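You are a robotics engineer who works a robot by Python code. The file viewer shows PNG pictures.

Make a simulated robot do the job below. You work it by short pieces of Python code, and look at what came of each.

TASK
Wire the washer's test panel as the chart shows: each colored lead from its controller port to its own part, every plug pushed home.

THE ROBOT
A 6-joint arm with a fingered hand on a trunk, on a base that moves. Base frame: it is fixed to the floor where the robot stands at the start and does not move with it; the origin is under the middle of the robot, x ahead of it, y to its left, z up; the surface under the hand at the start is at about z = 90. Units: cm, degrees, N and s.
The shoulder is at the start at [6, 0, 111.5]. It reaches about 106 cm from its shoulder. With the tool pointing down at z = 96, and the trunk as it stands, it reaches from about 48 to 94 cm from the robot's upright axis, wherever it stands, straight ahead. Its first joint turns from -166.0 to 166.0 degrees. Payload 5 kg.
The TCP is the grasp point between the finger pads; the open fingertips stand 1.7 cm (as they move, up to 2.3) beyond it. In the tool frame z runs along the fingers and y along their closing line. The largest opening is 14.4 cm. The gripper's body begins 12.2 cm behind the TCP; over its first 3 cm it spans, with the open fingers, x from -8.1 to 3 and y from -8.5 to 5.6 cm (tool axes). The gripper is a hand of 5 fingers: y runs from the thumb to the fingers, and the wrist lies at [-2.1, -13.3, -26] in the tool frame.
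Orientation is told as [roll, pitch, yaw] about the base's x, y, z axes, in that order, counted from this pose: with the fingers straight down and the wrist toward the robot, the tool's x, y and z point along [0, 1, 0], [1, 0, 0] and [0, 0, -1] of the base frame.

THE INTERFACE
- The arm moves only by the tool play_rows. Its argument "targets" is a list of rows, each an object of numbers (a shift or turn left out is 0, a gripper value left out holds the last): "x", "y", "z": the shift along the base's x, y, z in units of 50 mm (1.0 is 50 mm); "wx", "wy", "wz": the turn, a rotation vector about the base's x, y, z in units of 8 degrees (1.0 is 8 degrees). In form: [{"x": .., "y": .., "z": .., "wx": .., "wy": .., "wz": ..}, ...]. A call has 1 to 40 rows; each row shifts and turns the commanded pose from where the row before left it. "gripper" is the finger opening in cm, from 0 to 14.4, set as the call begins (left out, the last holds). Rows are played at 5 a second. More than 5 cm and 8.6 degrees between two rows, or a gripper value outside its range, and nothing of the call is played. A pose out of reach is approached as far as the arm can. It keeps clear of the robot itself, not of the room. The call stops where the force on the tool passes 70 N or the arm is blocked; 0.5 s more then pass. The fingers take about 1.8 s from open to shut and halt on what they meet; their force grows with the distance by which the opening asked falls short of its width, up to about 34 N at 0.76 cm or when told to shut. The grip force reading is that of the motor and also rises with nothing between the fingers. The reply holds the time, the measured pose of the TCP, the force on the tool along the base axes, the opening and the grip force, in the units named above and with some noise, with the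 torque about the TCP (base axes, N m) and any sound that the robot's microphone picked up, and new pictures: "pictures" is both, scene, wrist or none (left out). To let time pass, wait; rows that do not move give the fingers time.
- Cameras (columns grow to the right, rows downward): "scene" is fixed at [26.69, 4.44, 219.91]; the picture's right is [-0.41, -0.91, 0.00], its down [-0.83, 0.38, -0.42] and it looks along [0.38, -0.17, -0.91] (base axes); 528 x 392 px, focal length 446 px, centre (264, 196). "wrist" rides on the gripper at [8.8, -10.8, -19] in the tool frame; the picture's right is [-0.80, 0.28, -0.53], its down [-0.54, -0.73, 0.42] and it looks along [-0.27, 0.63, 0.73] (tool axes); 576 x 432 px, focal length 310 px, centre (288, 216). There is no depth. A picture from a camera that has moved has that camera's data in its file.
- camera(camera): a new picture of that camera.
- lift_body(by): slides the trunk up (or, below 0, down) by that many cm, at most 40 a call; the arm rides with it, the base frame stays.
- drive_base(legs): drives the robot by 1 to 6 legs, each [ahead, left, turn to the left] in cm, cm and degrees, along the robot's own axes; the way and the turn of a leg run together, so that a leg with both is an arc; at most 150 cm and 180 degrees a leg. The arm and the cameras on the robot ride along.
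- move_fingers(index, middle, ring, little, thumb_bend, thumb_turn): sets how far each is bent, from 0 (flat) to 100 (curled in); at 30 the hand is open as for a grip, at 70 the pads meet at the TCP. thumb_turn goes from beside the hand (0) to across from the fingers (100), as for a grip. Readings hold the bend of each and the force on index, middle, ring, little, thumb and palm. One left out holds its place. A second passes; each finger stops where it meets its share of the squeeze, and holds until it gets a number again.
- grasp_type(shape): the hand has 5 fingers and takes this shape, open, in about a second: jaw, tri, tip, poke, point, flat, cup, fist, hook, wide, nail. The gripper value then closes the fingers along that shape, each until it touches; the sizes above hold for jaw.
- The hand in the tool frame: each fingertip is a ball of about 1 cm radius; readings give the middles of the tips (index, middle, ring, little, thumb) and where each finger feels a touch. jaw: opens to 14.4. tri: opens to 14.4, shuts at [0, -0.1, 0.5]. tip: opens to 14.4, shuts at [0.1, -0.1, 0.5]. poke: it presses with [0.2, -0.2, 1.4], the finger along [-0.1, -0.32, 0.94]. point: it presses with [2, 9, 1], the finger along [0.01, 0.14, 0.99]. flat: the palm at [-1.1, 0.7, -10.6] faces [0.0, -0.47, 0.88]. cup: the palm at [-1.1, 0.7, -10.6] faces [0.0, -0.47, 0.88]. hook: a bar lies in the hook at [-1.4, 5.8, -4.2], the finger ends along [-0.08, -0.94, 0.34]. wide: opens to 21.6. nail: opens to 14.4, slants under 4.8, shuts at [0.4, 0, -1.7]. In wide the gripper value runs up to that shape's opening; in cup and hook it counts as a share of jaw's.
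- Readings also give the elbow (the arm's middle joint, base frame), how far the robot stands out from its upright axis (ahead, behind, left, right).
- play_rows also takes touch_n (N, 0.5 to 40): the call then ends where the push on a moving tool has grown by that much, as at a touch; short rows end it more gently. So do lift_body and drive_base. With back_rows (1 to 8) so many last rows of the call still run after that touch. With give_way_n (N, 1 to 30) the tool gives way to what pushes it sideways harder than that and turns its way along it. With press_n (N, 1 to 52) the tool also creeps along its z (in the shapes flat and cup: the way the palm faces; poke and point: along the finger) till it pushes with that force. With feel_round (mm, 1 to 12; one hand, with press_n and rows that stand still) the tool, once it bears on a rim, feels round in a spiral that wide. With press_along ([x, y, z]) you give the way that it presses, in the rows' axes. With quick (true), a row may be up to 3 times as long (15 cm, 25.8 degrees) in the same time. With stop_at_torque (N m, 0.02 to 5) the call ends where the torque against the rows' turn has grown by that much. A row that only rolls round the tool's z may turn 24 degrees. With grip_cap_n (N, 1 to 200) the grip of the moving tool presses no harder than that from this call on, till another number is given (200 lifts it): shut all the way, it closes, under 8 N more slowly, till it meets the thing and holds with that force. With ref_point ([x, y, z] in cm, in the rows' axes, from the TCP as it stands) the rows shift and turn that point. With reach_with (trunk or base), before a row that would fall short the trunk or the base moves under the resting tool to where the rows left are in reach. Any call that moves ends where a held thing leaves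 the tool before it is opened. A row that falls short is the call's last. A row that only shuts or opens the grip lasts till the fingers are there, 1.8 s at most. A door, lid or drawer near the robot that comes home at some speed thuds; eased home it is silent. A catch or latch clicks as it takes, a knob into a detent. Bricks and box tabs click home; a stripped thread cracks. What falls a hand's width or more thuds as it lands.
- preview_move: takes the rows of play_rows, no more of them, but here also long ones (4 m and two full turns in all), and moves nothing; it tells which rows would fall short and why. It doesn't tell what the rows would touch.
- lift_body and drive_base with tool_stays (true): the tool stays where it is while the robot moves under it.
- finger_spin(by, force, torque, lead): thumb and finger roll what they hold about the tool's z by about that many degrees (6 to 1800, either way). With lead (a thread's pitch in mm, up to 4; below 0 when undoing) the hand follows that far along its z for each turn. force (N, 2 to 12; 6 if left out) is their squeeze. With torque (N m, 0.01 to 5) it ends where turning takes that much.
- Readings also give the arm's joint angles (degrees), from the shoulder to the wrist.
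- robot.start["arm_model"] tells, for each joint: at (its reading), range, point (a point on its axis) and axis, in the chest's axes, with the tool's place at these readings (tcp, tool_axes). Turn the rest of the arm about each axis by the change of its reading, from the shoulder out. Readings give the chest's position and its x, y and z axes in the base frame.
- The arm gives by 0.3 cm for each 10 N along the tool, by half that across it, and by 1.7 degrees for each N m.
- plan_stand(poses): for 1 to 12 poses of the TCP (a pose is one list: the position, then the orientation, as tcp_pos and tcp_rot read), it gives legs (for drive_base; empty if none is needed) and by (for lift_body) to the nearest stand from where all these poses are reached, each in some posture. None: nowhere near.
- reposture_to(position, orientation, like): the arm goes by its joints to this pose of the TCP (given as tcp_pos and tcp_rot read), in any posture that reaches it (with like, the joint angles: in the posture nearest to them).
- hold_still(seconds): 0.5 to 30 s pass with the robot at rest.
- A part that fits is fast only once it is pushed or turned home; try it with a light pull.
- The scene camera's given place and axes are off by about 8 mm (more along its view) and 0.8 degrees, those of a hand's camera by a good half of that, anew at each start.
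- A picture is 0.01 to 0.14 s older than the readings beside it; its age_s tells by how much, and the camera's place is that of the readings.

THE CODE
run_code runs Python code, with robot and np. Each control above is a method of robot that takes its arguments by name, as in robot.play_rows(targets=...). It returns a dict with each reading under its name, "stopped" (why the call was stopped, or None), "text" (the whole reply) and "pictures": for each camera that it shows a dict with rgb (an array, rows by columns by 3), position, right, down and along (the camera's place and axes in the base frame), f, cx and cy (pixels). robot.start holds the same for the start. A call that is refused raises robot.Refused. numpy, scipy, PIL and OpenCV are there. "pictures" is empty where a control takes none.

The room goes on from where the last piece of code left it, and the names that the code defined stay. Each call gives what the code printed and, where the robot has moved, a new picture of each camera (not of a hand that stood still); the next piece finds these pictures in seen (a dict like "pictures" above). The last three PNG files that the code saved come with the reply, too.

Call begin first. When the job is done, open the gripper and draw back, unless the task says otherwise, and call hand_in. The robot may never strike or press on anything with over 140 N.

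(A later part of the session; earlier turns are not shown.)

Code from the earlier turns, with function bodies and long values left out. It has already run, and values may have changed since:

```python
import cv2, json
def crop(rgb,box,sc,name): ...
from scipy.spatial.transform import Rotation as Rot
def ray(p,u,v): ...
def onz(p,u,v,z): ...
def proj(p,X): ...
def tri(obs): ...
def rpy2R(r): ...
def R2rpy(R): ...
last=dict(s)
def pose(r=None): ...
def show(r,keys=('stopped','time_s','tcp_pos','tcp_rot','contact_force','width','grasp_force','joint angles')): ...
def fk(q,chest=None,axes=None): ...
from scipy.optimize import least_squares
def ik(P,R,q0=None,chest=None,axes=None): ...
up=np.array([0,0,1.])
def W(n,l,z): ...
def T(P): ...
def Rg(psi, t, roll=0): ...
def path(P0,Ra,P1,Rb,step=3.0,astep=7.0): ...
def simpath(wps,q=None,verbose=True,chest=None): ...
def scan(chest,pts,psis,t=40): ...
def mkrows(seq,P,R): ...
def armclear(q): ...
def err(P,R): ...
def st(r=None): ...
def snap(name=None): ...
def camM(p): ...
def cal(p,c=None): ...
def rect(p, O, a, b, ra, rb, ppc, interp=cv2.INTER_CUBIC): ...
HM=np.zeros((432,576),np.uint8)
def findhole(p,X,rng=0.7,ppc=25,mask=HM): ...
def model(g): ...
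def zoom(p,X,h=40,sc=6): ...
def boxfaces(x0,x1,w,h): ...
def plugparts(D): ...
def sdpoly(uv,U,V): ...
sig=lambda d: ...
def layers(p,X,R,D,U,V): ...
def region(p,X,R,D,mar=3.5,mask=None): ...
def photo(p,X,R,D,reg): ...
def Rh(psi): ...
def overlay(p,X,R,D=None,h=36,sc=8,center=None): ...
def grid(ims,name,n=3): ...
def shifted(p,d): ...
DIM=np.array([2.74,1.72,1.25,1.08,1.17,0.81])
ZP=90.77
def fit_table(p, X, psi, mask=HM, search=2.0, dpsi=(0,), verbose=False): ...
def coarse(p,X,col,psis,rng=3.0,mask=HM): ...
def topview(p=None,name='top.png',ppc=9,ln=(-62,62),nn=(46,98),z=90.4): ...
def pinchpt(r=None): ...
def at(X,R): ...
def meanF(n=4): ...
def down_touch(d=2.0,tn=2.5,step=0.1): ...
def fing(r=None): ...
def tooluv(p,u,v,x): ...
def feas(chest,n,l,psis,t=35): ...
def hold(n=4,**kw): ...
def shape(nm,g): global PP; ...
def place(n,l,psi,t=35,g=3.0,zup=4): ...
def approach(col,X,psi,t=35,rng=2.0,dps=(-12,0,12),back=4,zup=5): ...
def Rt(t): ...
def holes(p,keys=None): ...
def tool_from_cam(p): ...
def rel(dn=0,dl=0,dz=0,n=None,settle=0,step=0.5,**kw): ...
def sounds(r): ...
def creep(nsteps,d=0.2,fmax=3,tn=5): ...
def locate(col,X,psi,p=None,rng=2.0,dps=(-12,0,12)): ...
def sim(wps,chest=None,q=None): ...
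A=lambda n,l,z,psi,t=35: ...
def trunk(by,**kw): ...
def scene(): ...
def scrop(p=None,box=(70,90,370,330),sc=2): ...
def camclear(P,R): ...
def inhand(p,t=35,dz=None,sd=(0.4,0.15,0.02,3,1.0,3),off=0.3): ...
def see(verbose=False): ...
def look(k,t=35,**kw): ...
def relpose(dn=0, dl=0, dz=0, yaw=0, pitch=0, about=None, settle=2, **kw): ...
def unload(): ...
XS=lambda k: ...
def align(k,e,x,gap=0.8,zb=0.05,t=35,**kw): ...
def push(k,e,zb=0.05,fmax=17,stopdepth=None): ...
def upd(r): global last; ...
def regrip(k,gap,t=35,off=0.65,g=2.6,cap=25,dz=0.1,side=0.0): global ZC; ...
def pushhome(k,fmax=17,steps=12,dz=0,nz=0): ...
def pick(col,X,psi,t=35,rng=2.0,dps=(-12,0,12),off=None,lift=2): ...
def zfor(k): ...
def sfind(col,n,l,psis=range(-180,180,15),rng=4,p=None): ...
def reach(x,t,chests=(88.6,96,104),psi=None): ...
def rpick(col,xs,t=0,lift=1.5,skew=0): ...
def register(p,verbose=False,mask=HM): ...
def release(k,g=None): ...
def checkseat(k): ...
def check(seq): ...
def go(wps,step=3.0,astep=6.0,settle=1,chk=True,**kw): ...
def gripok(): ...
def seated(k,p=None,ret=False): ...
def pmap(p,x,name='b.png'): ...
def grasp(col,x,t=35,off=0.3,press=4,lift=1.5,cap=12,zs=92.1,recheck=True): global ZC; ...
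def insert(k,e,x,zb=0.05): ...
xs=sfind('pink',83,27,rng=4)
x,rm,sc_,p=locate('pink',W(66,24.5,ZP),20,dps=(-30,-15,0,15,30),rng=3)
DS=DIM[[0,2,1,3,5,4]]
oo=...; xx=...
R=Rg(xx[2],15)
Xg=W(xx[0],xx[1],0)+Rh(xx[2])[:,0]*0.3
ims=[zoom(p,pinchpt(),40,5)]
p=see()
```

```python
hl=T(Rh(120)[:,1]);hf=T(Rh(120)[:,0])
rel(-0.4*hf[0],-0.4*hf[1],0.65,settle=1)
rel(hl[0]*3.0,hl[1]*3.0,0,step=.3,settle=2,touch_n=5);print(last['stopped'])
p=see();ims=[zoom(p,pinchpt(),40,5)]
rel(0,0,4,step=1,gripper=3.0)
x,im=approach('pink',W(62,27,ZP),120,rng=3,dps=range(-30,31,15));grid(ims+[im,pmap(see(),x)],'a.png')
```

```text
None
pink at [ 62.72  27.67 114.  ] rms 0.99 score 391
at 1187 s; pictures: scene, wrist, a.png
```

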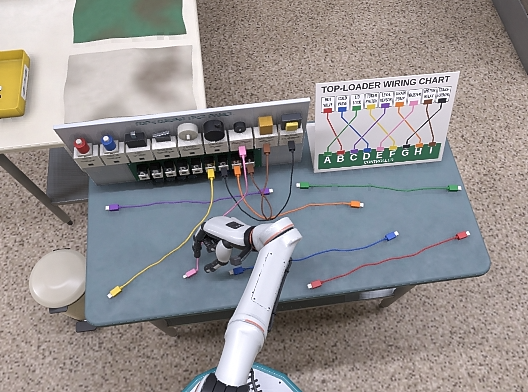

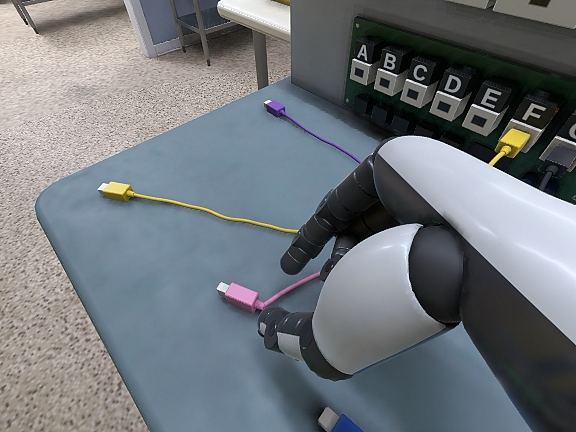

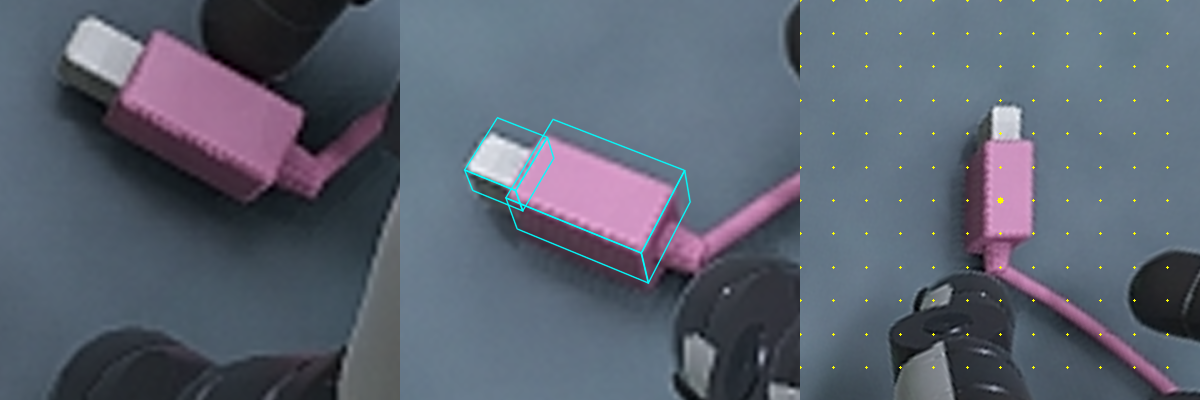

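```python
def fit_side(p,xx):
    xx=np.array(xx,float)
    for it in range(3):
        rg=region(p,W(xx[0],xx[1],91.0),Rh(xx[2]),DS,4,HM)
        oo=least_squares(lambda d:photo(p,W(xx[0]+d[0]-1,xx[1]+d[1]-1,91.0),Rh(xx[2]+(d[2]-1)*20),DS,rg),np.ones(3),diff_step=0.01,max_nfev=15);xx=xx+(oo.x-1)*[1,1,20]
    return xx,np.sqrt(np.mean(oo.fun**2))
xx,rm=fit_side(see(),x);print(xx,rm)
Rp=Rh(xx[2]);Xg=W(xx[0],xx[1],0)+Rp[:,1]*1.0
go(at(Xg+up*94,Rg(xx[2],15)),gripper=4.5,step=1.5);go(at(Xg+up*91.9,Rg(xx[2],15)),step=.5,touch_n=4,settle=2);fing()
hl=T(Rp[:,1]);ims=[]
for d in (1.6,0.8,0.8):
    rel(hl[0]*d,hl[1]*d,0,step=.3,settle=2,touch_n=5);p=see();ims.append(zoom(p,pinchpt(),40,5))
grid(ims,'a.png')
```

```text
[ 62.54  27.39 109.2 ] 0.9001587833337373
w 4.56 gf 0.2 ff [0.0, 0.0, 0.0, 0.0, 0.0, 0.0] tips [0.04, 3.17, 0.53] [-0.02, -3.24, 0.53] touch None None
at 1198 s; pictures: scene, wrist, a.png
```

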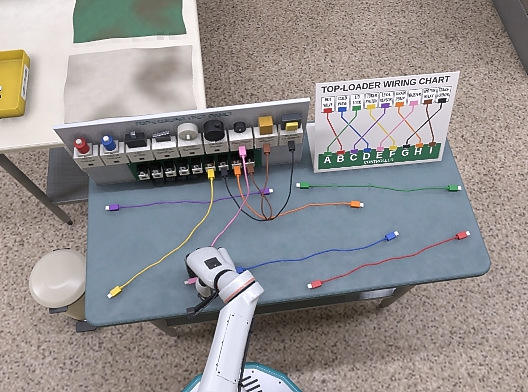

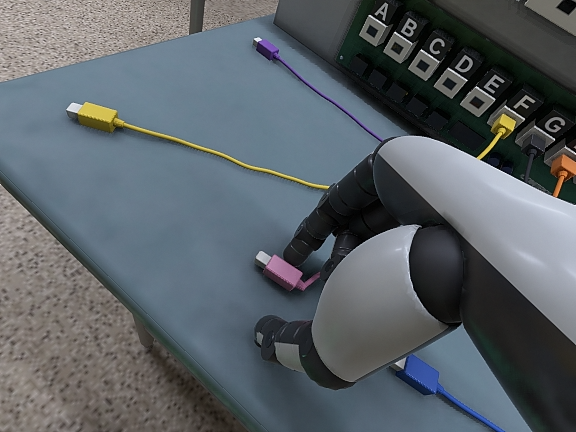

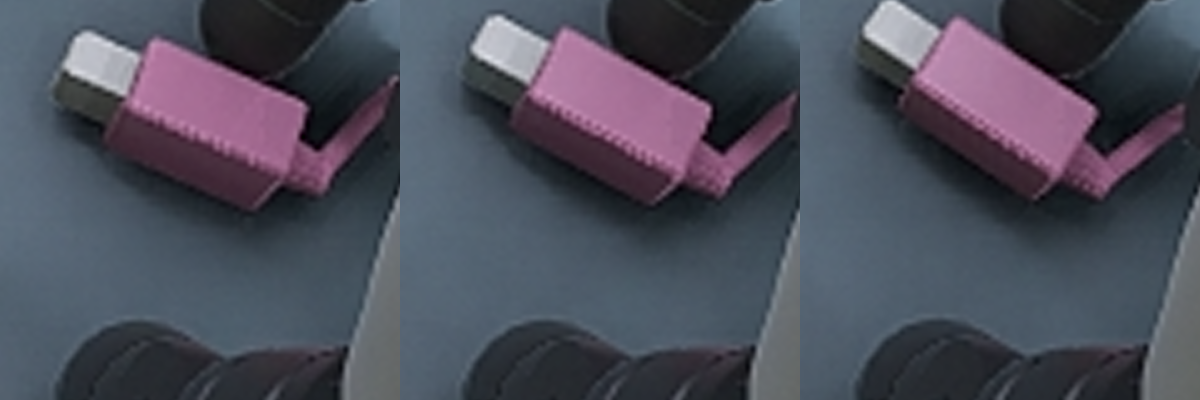

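```python
rel(-hl[0]*1.0,-hl[1]*1.0,0,step=.3);rel(0,0,4,step=1)
x,im=approach('pink',W(60,26.5,ZP),95,t=15,rng=3,dps=range(-30,31,10));xx,rm=fit_side(see(),x);print(xx,rm)
Rp=Rh(xx[2]);R=Rg(xx[2],10);tipi=np.array(last['fingertips'][0])
Xc=W(xx[0],xx[1],0)+Rp[:,0]*0.1
go((Xc+up*93.6-R@tipi,R),step=1.5,settle=2);down_touch(1.5,2);P,Rr=pose();print(T(P+Rr@tipi-Xc));fing()
d=-Rp[:,1]*2.6;N=13
r=upd(robot.play_rows(targets=[dict(x=d[0]/5/N,y=d[1]/5/N)]*N+[{'x':0}]*3,press_n=2.5,press_along=[0,0,-1]));P,Rr=pose();print(T(P+Rr@tipi-Xc),r['stopped']);fing()
rel(0,0,4,step=1,gripper=3.0)
x,im=approach('pink',Xc+d*.6,xx[2],rng=3,dps=range(-30,31,15));grid([im,pmap(see(),x)],'a.png')
```

```text
pink at [60.53 27.14 97.7 ] rms 0.91 score 226
[60.8  27.2  99.36] 1.0510859661569756
[ 0.11  0.09 92.63]
w 4.59 gf 0.1 ff [1.3, 0.0, 0.0, 0.0, 0.1, 0.0] tips [0.01, 3.14, 0.53] [0.01, -3.51, 0.35] touch [[-0.28, 3.12, 1.37], None, None, None, None] stopped in row 10: the force on the tool changed by as much as was asked; the commanded pose now lies on the row's line, as far along as the tool got
[ 2.73  0.53 91.25] None
w 4.64 gf 0.0 ff [0.0, 0.1, 0.0, 0.0, 0.1, 0.1] tips [0.01, 3.14, 0.53] [0.01, -3.51, 0.35] touch None None
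pink at [ 60.64  27.22 101.08] rms 0.95 score 345
at 1213 s; pictures: scene, wrist, a.png
```

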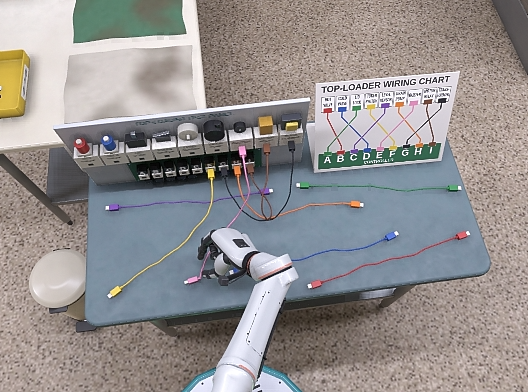

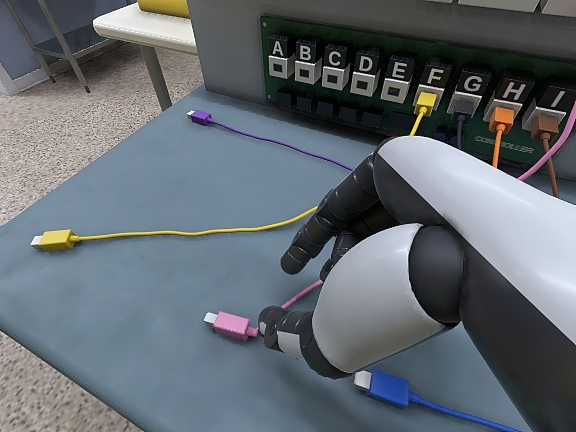

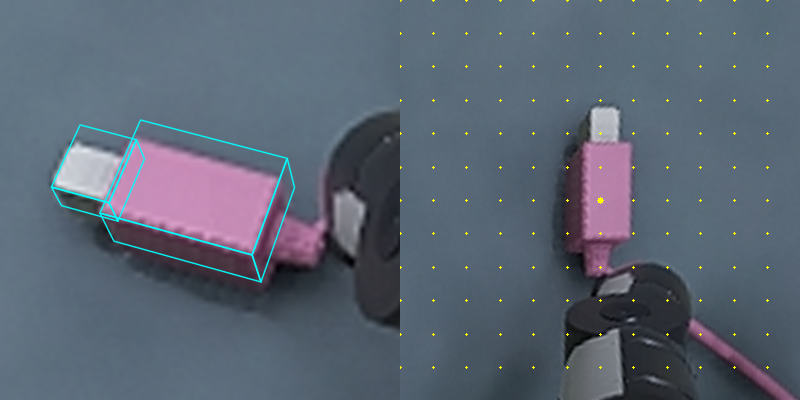

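```python
pa=see();go(A(62,23,96,70,25),step=1.5,astep=4,settle=2);pb=see()
def fit2(ps,y):
    y=np.array(y,float);sc=np.array([1,1,1,20,20.])
    po=lambda y:(W(*y[:3]),Rh(y[3])@Rot.from_euler('x',y[4],degrees=True).as_matrix())
    for mar in (6,4,3):
        rgs=[region(p,*po(y),DIM,mar,HM) for p in ps]
        oo=least_squares(lambda d:np.concatenate([photo(p,*po(y+(d-1)*sc),DIM,rg) for p,rg in zip(ps,rgs)]+[[(y[2]+d[2]-1-91.0)/0.02]]),np.ones(5),diff_step=0.01,max_nfev=20);y=y+(oo.x-1)*sc
    return y,np.sqrt(np.mean(oo.fun**2)),po(y)
y,rm,(Xs,Rs)=fit2([pa,pb],[60.2,27.1,91.0,101,90]);print(y,rm)
grid([overlay(pa,Xs,Rs,h=33,sc=6),overlay(pb,Xs,Rs,h=33,sc=6)],'a.png')
```

```text
[ 60.46  27.12  90.8  101.07  84.21] 0.6088294243243613
at 1216 s; pictures: scene, wrist, a.png
```

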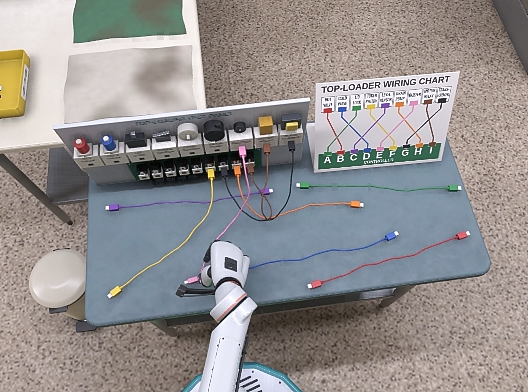

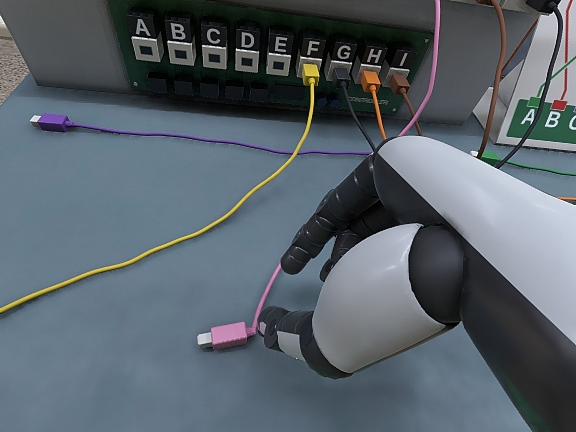

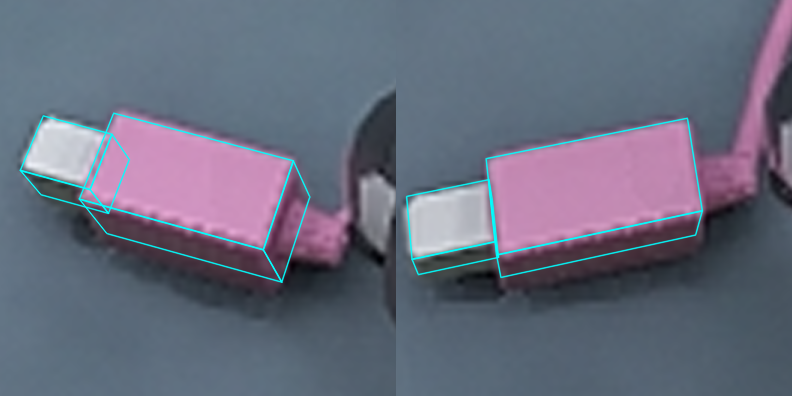

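```python
Rp=Rh(101);R=Rg(101,10);hold(5,gripper=4.5);tipi=np.array(last['fingertips'][0])
Xc=W(60.4,27.1,0)+Rp[:,1]*0.15
go([(Xc+up*96-R@tipi,R),(Xc+up*93.5-R@tipi,R)],step=1.5,settle=2);down_touch(1.5,2);P,Rr=pose();print(T(P+Rr@tipi-Xc));fing()
hold(4,press_n=3,press_along=[0,0,-1]);fing();p=see();ims=[zoom(p,Xc+up*91,40,5)]
for i in range(3):
    d=-Rp[:,1]*0.8;N=5
    r=upd(robot.play_rows(targets=[dict(x=d[0]/5/N,y=d[1]/5/N)]*N+[{'x':0}]*1,press_n=3,press_along=[0,0,-1]));P,Rr=pose();print(T(P+Rr@tipi-Xc),T(r['contact_force']));
    p=see();ims.append(zoom(p,Xc+up*91,40,5))
rel(0,0,4,step=1,gripper=3.0);grid(ims,'a.png',4)
```

```text
[ 0.1  -0.1  93.01]
w 4.24 gf 0.0 ff [2.8, 0.0, 0.1, 0.0, 0.0, 0.1] tips [-0.02, 3.17, 0.59] [0.01, -3.5, 0.45] touch [[-0.66, 3.35, 1.71], None, None, None, None] stopped in row 8: the force on the tool changed by as much as was asked; the commanded pose now lies on the row's line, as far along as the tool got
w 4.72 gf 0.0 ff [3.8, 0.0, 0.0, 0.1, 0.0, 0.1] tips [-0.02, 3.28, 0.53] [0.01, -3.5, 0.45] touch [[-0.82, 3.41, 1.59], None, None, None, None] None
[ 0.78 -0.04 92.96] [0.09 0.76 3.  ]
[ 1.54  0.24 92.65] [ 0.7  0.1 -0.5]
[ 2.4   0.39 91.93] [ 0.15  0.56 -0.5 ]
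at 1232 s; pictures: scene, wrist, a.png
```

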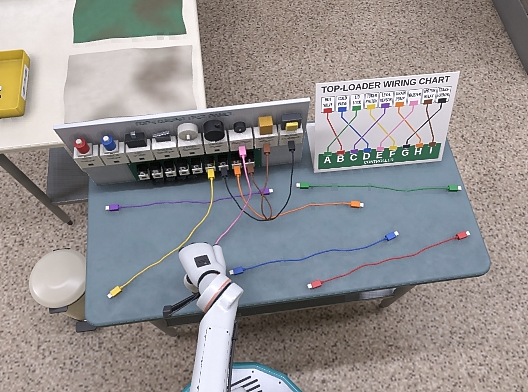

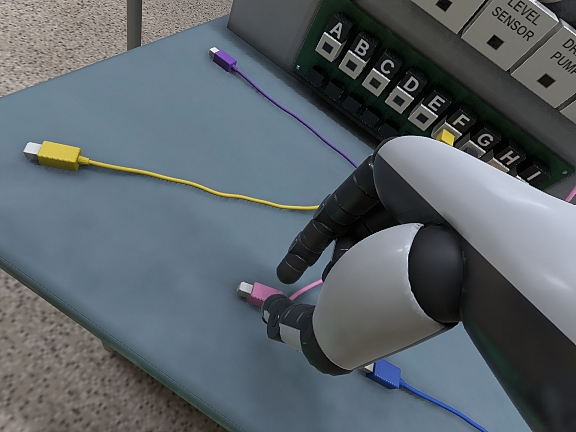

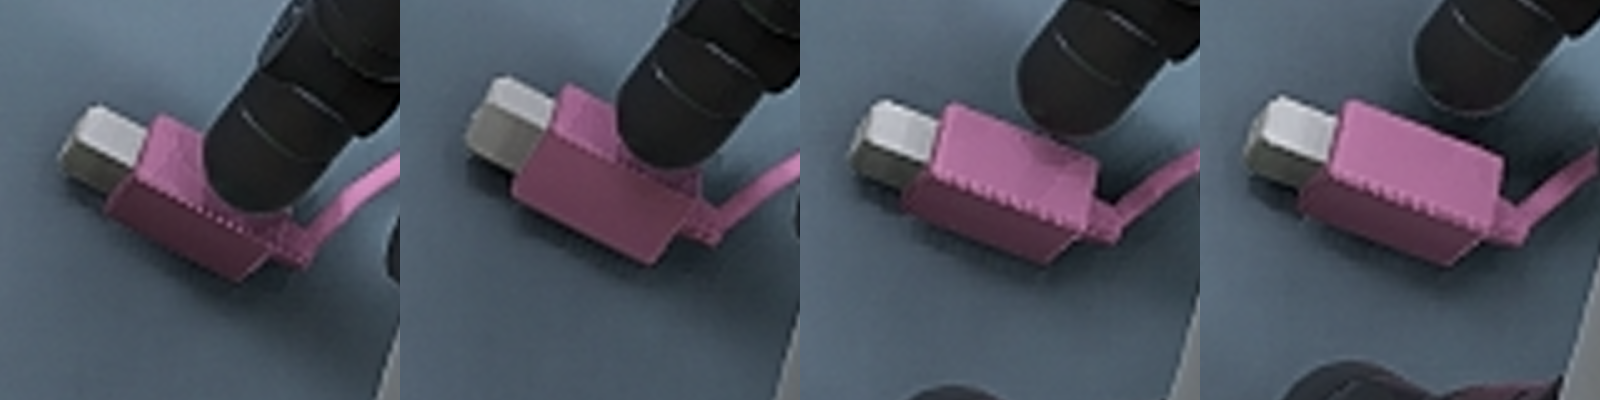

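```python
go(A(62,23,96,80,25),step=1.5,astep=4,settle=2,gripper=4.5);pb=see()
y,rm,(Xs,Rs)=fit2([pb],[60.6,27.1,91.0,103,90]);print(y,rm);ims=[overlay(pb,Xs,Rs,h=40,sc=5)]
top=Xs+Rs[:,1]*0.86*np.sign(Rs[2,1]);u=proj(pb,top);Xc=onz(pb,*u,91.86);print(T(Xc));Xc[2]=0
Rp=Rh(y[3]);R=Rg(y[3],10,35);tipi=np.array(last['fingertips'][0])
go([(Xc+up*96-R@tipi,R),(Xc+up*93.5-R@tipi,R)],step=1.5,astep=4,settle=2);down_touch(1.5,2);P,Rr=pose();print(T(P+Rr@tipi-Xc));fing()
hold(4,press_n=3,press_along=[0,0,-1]);fing()
for i in range(3):
    d=-Rp[:,1]*0.8;N=5
    r=upd(robot.play_rows(targets=[dict(x=d[0]/5/N,y=d[1]/5/N)]*N+[{'x':0}]*1,press_n=3,press_along=[0,0,-1]));P,Rr=pose();print(T(P+Rr@tipi-Xc),T(r['contact_force']),r.get('touch'));
    p=see();ims.append(zoom(p,Xc+up*91,40,5))
rel(0,0,4,step=1);grid(ims,'a.png',4)
```

```text
[ 60.69  27.2   90.89 107.68  80.17] 0.575463262977306
[60.5  27.14 91.86]
[ 0.16  0.12 92.79]
w 4.44 gf 0.0 ff [2.3, 0.0, 0.1, 0.0, 0.1, 0.0] tips [-0.03, 3.13, 0.51] [0.02, -3.45, 0.41] touch [[0.53, 3.41, 1.8], None, None, None, None] stopped in row 10: the force on the tool changed by as much as was asked; the commanded pose now lies on the row's line, as far along as the tool got
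w 4.38 gf 0.1 ff [4.5, 0.1, 0.1, 0.1, 0.1, 0.0] tips [-0.04, 3.2, 0.53] [0.02, -3.45, 0.41] touch [[0.38, 3.4, 1.79], None, None, None, None] None
[ 0.96  0.34 92.7 ] [-0.7  -0.83  2.1 ] [[0.09, 3.56, 1.78], None, None, None, None]
[ 1.59  0.48 92.94] [1.3  0.17 2.3 ] [[-0.82, 3.54, 1.6], None, None, None, None]
[ 2.55  0.82 92.36] [ 0.81 -0.29 -0.8 ] None
at 1250 s; pictures: scene, wrist, a.png
```

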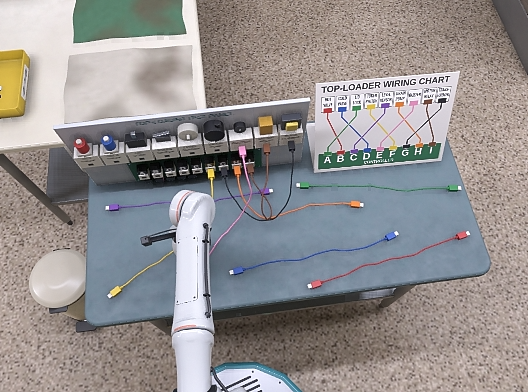

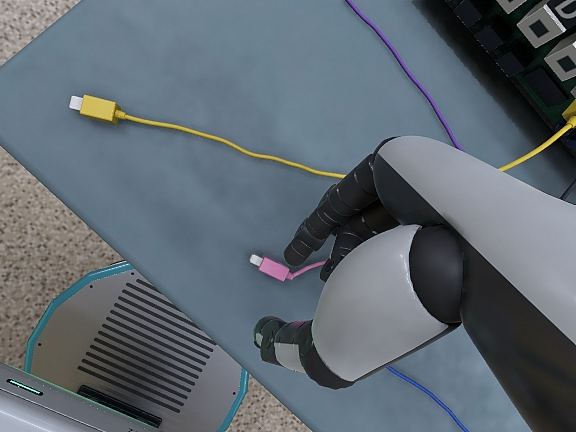

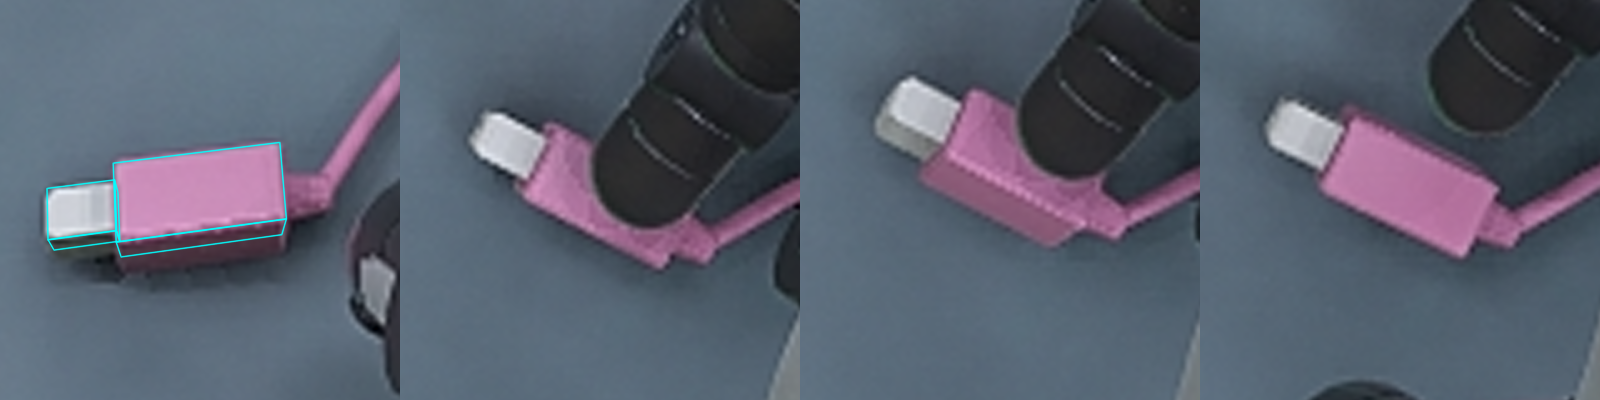

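```python
go(A(62,23,96,85,25),step=1.5,astep=4,settle=2);pb=see()
y,rm,(Xs,Rs)=fit2([pb],[60.9,27.1,91.0,100,90]);print(y,rm);ims=[overlay(pb,Xs,Rs,h=40,sc=5)]
top=Xs+Rs[:,1]*0.86*np.sign(Rs[2,1]);u=proj(pb,top);Xc=onz(pb,*u,91.86);print(T(Xc));Xc[2]=0
Rp=Rh(y[3]);R=Rg(y[3],0,10);tipi=np.array(last['fingertips'][0])+[0,0.3,1.25];Xc=Xc-Rp[:,1]*0.2
go([(Xc+up*95-R@tipi,R),(Xc+up*92.5-R@tipi,R)],step=1.5,astep=4,settle=2);down_touch(1.5,2);P,Rr=pose();print(T(P+Rr@tipi-Xc));fing()
hold(4,press_n=2.5,press_along=[0,0,-1]);fing()
for i in range(3):
    d=Rp[:,1]*0.8;N=5
    r=upd(robot.play_rows(targets=[dict(x=d[0]/5/N,y=d[1]/5/N)]*N+[{'x':0}]*1,press_n=2.5,press_along=[0,0,-1]));P,Rr=pose();print(T(P+Rr@tipi-Xc),T(r['contact_force']),r.get('touch'));
    p=see();ims.append(zoom(p,Xc+up*91,40,5))
rel(0,0,4,step=1);grid(ims,'a.png',4)
```

```text
[ 61.06  27.37  90.95 108.42  70.04] 0.6302643244992504
[60.74 27.27 91.86]
[ 0.05  0.05 91.81]
w 4.46 gf 0.0 ff [1.4, 0.0, 0.0, 0.0, 0.0, 0.0] tips [0.0, 3.24, 0.57] [0.02, -3.45, 0.41] touch [[0.36, 3.55, 1.86], None, None, None, None] stopped in row 10: the force on the tool changed by as much as was asked; the commanded pose now lies on the row's line, as far along as the tool got
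w 4.55 gf 0.0 ff [2.7, 0.0, 0.1, 0.1, 0.0, 0.0] tips [0.0, 3.24, 0.57] [0.02, -3.45, 0.41] touch [[0.42, 3.47, 1.74], None, None, None, None] None
[-0.78 -0.32 91.7 ] [-0.57 -0.89  3.5 ] [[0.44, 3.36, 1.77], None, None, None, None]
[-1.56 -0.47 91.71] [ 0.99  0.18 -0.5 ] None
[-2.31 -0.79 90.97] [-0.21  0.36 -0.7 ] None
at 1268 s; pictures: scene, wrist, a.png
```

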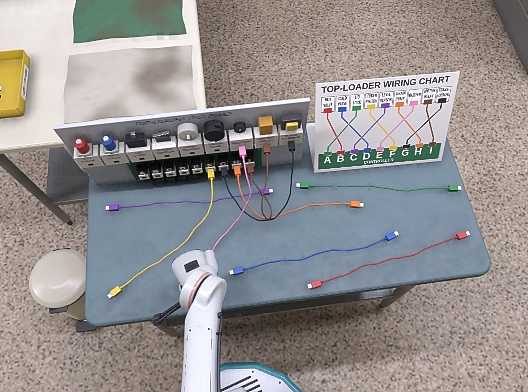

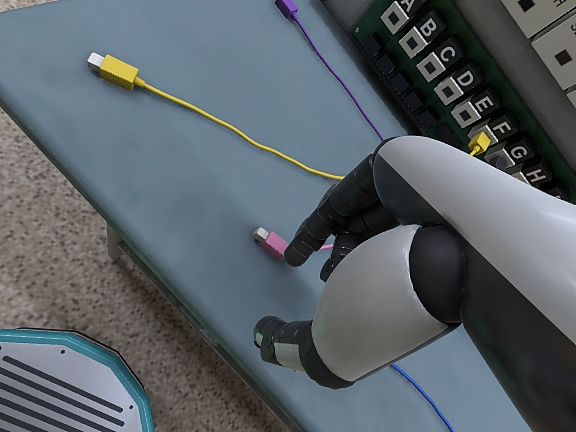

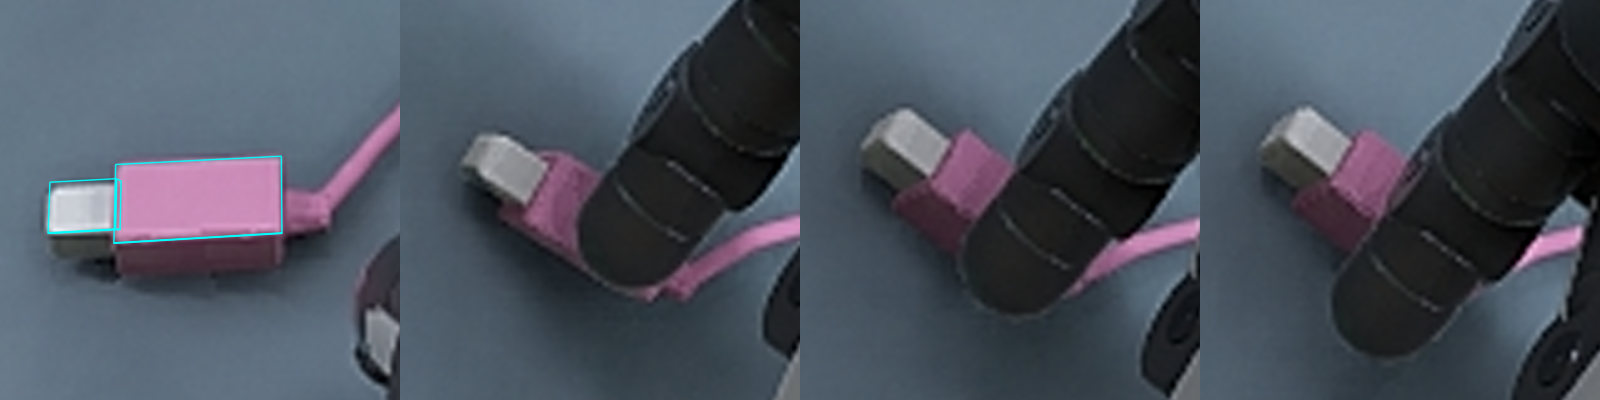

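```python
go(A(62,23,96,85,25),step=1.5,astep=4,settle=2);pb=see()
x,rm,sc_,_=locate('pink',W(60.5,27.2,ZP),100,pb,dps=(-20,-10,0,10,20))
y,rm,(Xs,Rs)=fit2([pb],[x[0]-.2,x[1],91.0,x[2],90]);print(y,rm);ims=[overlay(pb,Xs,Rs,h=40,sc=5)]
top=Xs+Rs[:,1]*0.86*np.sign(Rs[2,1]);u=proj(pb,top);Xc=onz(pb,*u,91.86);print(T(Xc));Xc[2]=0
Rp=Rh(y[3]);R=Rg(y[3],10,56);tipi=np.array(last['fingertips'][0]);Xc=Xc+Rp[:,1]*0.25
go([(Xc+up*97-R@tipi,R),(Xc+up*93.5-R@tipi,R)],step=1.5,astep=4,settle=2);down_touch(1.5,2);P,Rr=pose();print(T(P+Rr@tipi-Xc));fing()
hold(4,press_n=3,press_along=[0,0,-1]);fing()
for i in range(3):
    d=-Rp[:,1]*0.9;N=5
    r=upd(robot.play_rows(targets=[dict(x=d[0]/5/N,y=d[1]/5/N)]*N+[{'x':0}]*1,press_n=3,press_along=[0,0,-1]));P,Rr=pose();print(T(P+Rr@tipi-Xc),T(r['contact_force']),r.get('touch'));
    p=see();ims.append(zoom(p,Xc+up*91,40,5))
rel(0,0,4,step=1);grid(ims,'a.png',4)
```

```text
[ 60.68  27.33  90.92 103.26  80.47] 0.5723021858862557
[60.51 27.29 91.86]
[ 0.09 -0.11 92.8 ]
w 4.59 gf 0.0 ff [0.6, 0.0, 0.1, 0.1, 0.0, 0.1] tips [-0.03, 3.21, 0.58] [0.02, -3.45, 0.41] touch [[0.49, 4.38, 0.92], None, None, None, None] stopped in row 9: the force on the tool changed by as much as was asked; the commanded pose now lies on the row's line, as far along as the tool got
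w 4.37 gf 0.2 ff [2.7, 0.0, 0.0, 0.0, 0.1, 0.0] tips [-0.06, 3.11, 0.69] [0.02, -3.45, 0.41] touch [[0.54, 4.18, 0.87], None, None, None, None] None
[ 0.86  0.12 92.75] [-0.98  0.86  4.1 ] [[-0.1, 4.02, 1.15], None, None, None, None]
[ 1.68  0.4  92.81] [0.19 0.06 2.4 ] [[0.36, 3.59, 1.81], None, None, None, None]
[ 2.64  0.44 92.43] [ 0.4   0.43 -0.3 ] None
at 1287 s; pictures: scene, wrist, a.png
```

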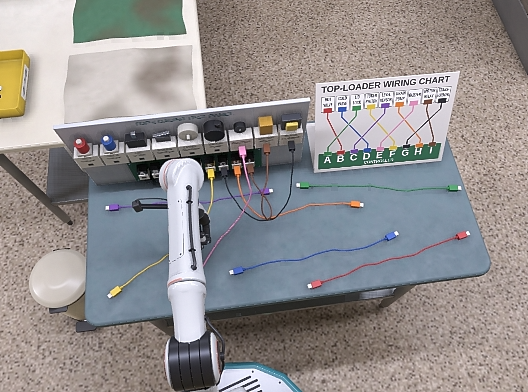

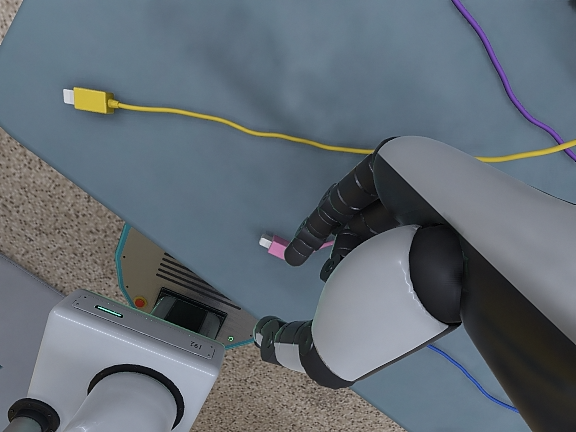

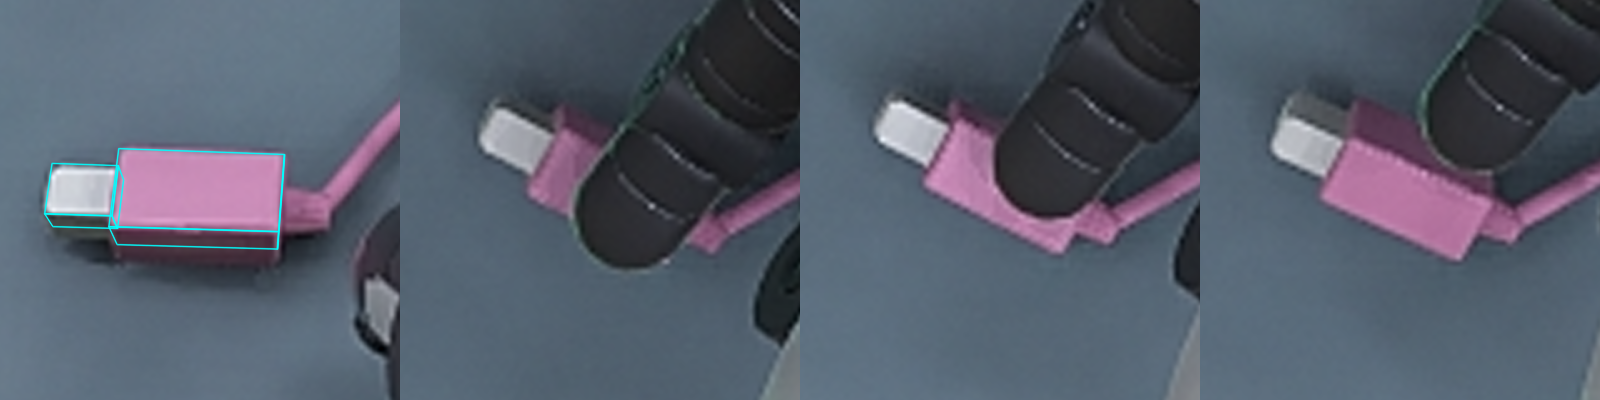

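```python
go([(pose()[0]+up*3,None),A(62,23,98,85,25)],step=1.5,astep=4,settle=2);pb=see()
x,rm,sc_,_=locate('pink',W(60.5,27.2,ZP),100,pb,dps=(-20,-10,0,10,20))
y,rm,(Xs,Rs)=fit2([pb],[x[0]-.2,x[1],91.0,x[2],90]);print(y,rm);ims=[overlay(pb,Xs,Rs,h=40,sc=5)]
top=Xs+Rs[:,1]*0.86*np.sign(Rs[2,1]);u=proj(pb,top);Xc=onz(pb,*u,91.86);print(T(Xc));Xc[2]=0
Rp=Rh(y[3]);R=Rg(y[3],0,-16);Xc=Xc+Rp[:,1]*0.1
go(A(62,25,100,100,5));upd(robot.grasp_type(shape='point'));hold(3);print(last['fingertips']);tipi=np.array(last['fingertips'][0])
go([(Xc+up*97-R@tipi,R),(Xc+up*93.5-R@tipi,R)],step=1.5,astep=4,settle=2,touch_n=6);down_touch(1.5,2);P,Rr=pose();print(T(P+Rr@tipi-Xc),last.get('touch'))
hold(4,press_n=3,press_along=[0,0,-1]);print(last.get('touch'))
for i in range(3):
    d=-Rp[:,1]*0.9;N=5
    r=upd(robot.play_rows(targets=[dict(x=d[0]/5/N,y=d[1]/5/N)]*N+[{'x':0}]*1,press_n=3,press_along=[0,0,-1]));P,Rr=pose();print(T(P+Rr@tipi-Xc),T(r['contact_force']),r.get('touch'));
    p=see();ims.append(zoom(p,Xc+up*91,40,5))
rel(0,0,4,step=1);grid(ims,'a.png',4)
```

```text
[ 60.68  27.41  90.97 105.23  85.84] 0.5504465859700338
[60.61 27.39 91.86]
[[1.9, 8.85, -0.04], [-1.35, -1.0, -8.19], [-3.52, -1.36, -8.82], [-5.26, -1.41, -9.46], [2.59, 4.33, -3.75]]
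Traceback (most recent call last):
  File "code115", line 8, in <module>
    go([(Xc+up*97-R@tipi,R),(Xc+up*93.5-R@tipi,R)],step=1.5,astep=4,settle=2,touch_n=6);down_touch(1.5,2);P,Rr=pose();print(T(P+Rr@tipi-Xc),last.get('touch'))
    ~~^^^^^^^^^^^^^^^^^^^^^^^^^^^^^^^^^^^^^^^^^^^^^^^^^^^^^^^^^^^^^^^^^^^^^^^^^^^^^^^^^
  File "code81", line 16, in go
    if c['err']>0.3 or c['clear']<8 or c['jump']>35 or c['cam']<3.2 or c['q2']<min(-26,last['joint angles'][1]-0.5): raise RuntimeError(f'path check failed {c}')
                                                                                                                     ^^^^^^^^^^^^^^^^^^^^^^^^^^^^^^^^^^^^^^^^^^^^
RuntimeError: path check failed {'err': 3.29, 'clear': 21.6, 'jump': 7, 'm5': 42, 'q2': -38, 'cam': 43.1, 'q': array([ 39., -32., 147.,  43.,  43., -86.])}
at 1296 s; pictures: scene, wrist
```

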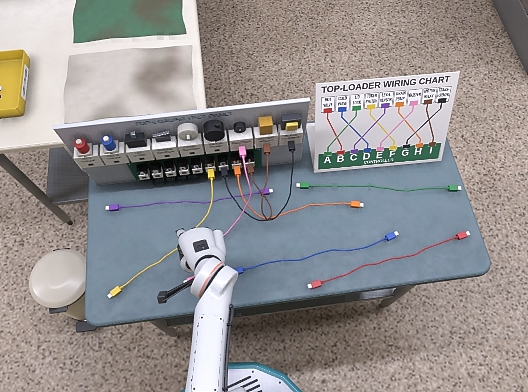

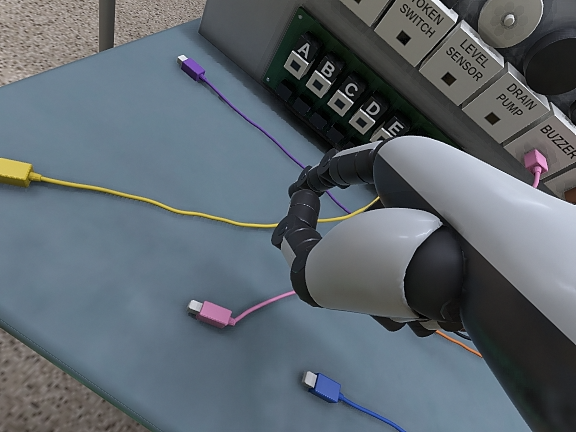

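```python
R=Rg(y[3]-90,8,-22)
go([A(68,28,101,60,10),(Xc+W(3,1,100)-R@tipi,R),(Xc+up*96-R@tipi,R)],step=2,astep=4)
go([(Xc+up*93.5-R@tipi,R)],step=1.0,astep=4,settle=2,touch_n=6);down_touch(1.5,2);P,Rr=pose();print(T(P+Rr@tipi-Xc),last.get('touch'))
hold(4,press_n=3,press_along=[0,0,-1]);print(last.get('touch'));ims=[]
for i in range(3):
    d=-Rp[:,1]*0.9;N=5
    r=upd(robot.play_rows(targets=[dict(x=d[0]/5/N,y=d[1]/5/N)]*N+[{'x':0}]*1,press_n=3,press_along=[0,0,-1]));P,Rr=pose();print(T(P+Rr@tipi-Xc),T(r['contact_force']),r.get('touch'));
    ims.append(zoom(scene(),Xc+up*91,20,10))
rel(0,0,5,step=1);go(A(68,28,100,60,20),step=2,astep=4);shape('tip',3.0)
go(A(62,23,96,85,25),step=1.5,astep=4,settle=2);pb=see();ims.append(zoom(pb,Xc+up*91,40,5));grid(ims,'a.png',4)
```

```text
[-0.07 -0.01 92.62] [[1.84, 8.56, 0.72], None, None, None, None]
[[1.87, 8.6, 0.71], None, None, None, None]
[ 0.85  0.14 92.54] [-0.55  0.47  3.  ] [[1.6, 8.66, 0.61], None, None, None, None]
[ 1.78  0.59 92.43] [1.54 0.44 1.6 ] [[1.35, 8.48, 0.54], None, None, None, None]
[ 2.49  0.69 92.12] [ 0.25 -0.14  0.1 ] None
at 1326 s; pictures: scene, wrist, a.png
```

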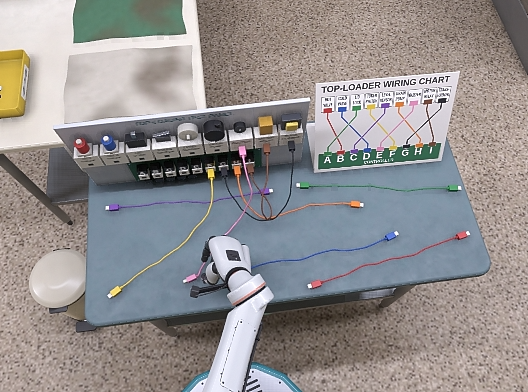

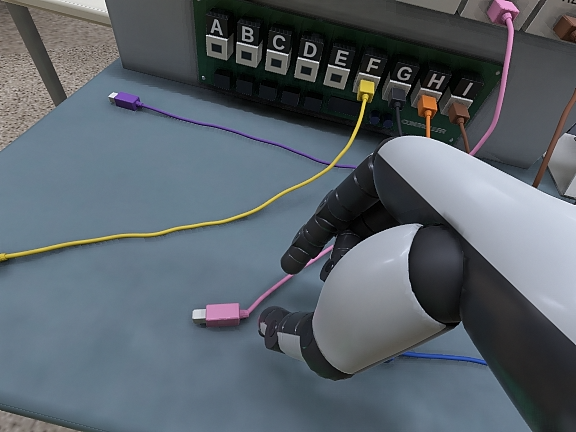

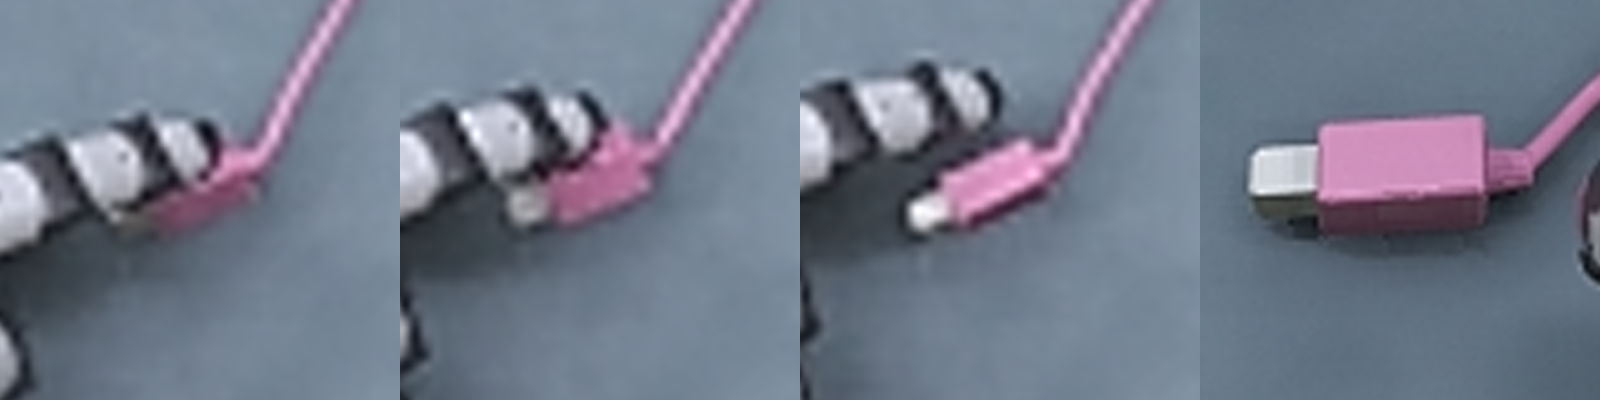

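```python
x,rm,sc_,_=locate('pink',W(60.5,27.2,ZP),100,pb,dps=(-20,-10,0,10,20))
y,rm,(Xs,Rs)=fit2([pb],[x[0]-.2,x[1],91.0,x[2],90]);top=Xs+Rs[:,1]*0.86*np.sign(Rs[2,1]);Xc=onz(pb,*proj(pb,top),91.86);Xc[2]=0;print(y,T(Xc))
R=Rg(y[3],10);Xg=Xc-Rh(y[3])[:,0]*0.3
go(at(Xg+up*94,R),step=1.5,gripper=2.4);go(at(Xg+up*91.5,R),step=.5,settle=2,touch_n=5)
hold(8,gripper=0,grip_cap_n=12);fing();rel(0,0,1.2,settle=1)
Rb=lambda psi,pitch,roll:Rh(psi)@Rot.from_euler('YX',[pitch,roll],degrees=True).as_matrix()@Rt(10).T
go([at(W(64,26,93),Rb(140,0,0)),at(W(64,26,93.5),Rb(140,10,50))],step=1,astep=4);fing()
down_touch(2.0,2);print(T(pinchpt()),last.get('touch'));rel(0,0,0.1)
p=see();ims=[zoom(p,pinchpt(),40,5)]
d=T(-Rh(140)[:,1]);rel(d[0]*5,d[1]*5,0,n=4,gripper=3.6,settle=2)
p=see();ims.append(zoom(p,pinchpt(),40,5))
rel(0,0,5,step=1.5);go(A(63,23,97,95,25),step=1.5,astep=4,settle=2,gripper=3.0);pb=see();ims.append(zoom(pb,W(66,28,91),66,3)[:396,:396]);ims[2]=cv2.resize(ims[2],(400,400));grid(ims,'a.png')
```

```text
[ 61.08  27.51  90.91 108.84  81.07] [60.91 27.45  0.  ]
w 1.06 gf 12.1 ff [11.5, 0.0, 0.0, 0.0, 11.4, 0.0] tips [0.14, 1.38, 0.64] [-0.1, -1.59, 0.4] touch [[0.1, 0.7, 0.53], None, None, None, [-0.02, -0.71, 0.4]] None
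w 1.03 gf 12.1 ff [11.0, 0.0, 0.0, 0.1, 10.9, 0.0] tips [0.14, 1.38, 0.64] [-0.1, -1.59, 0.4] touch [[0.1, 0.54, 0.44], None, None, None, [0.02, -0.79, 0.4]] None
[64.21 26.06 92.13] [[0.28, 0.71, 0.58], None, None, None, [0.09, -0.76, 0.45]]
at 1352 s; pictures: scene, wrist, a.png
```

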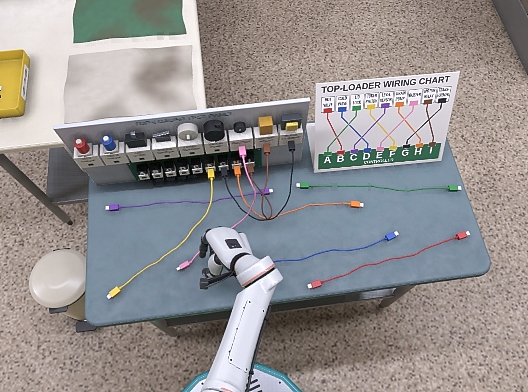

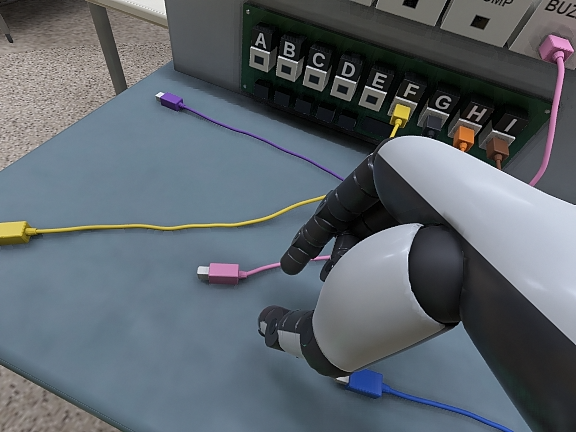

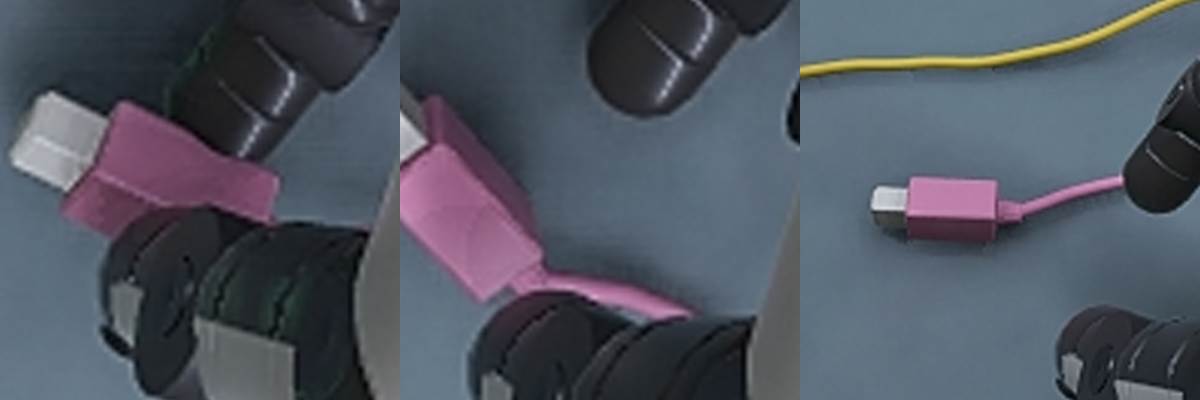

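```python
from PIL import Image
p=see();Image.fromarray(p['rgb']).resize((1152,864),Image.LANCZOS).save('w.png')
s=robot.camera(camera='scene')['pictures']['scene'];Image.fromarray(s['rgb']).resize((1056,784),Image.LANCZOS).save('s.png')
```

```text
at 1352 s; pictures: scene, wrist, w.png, s.png
```

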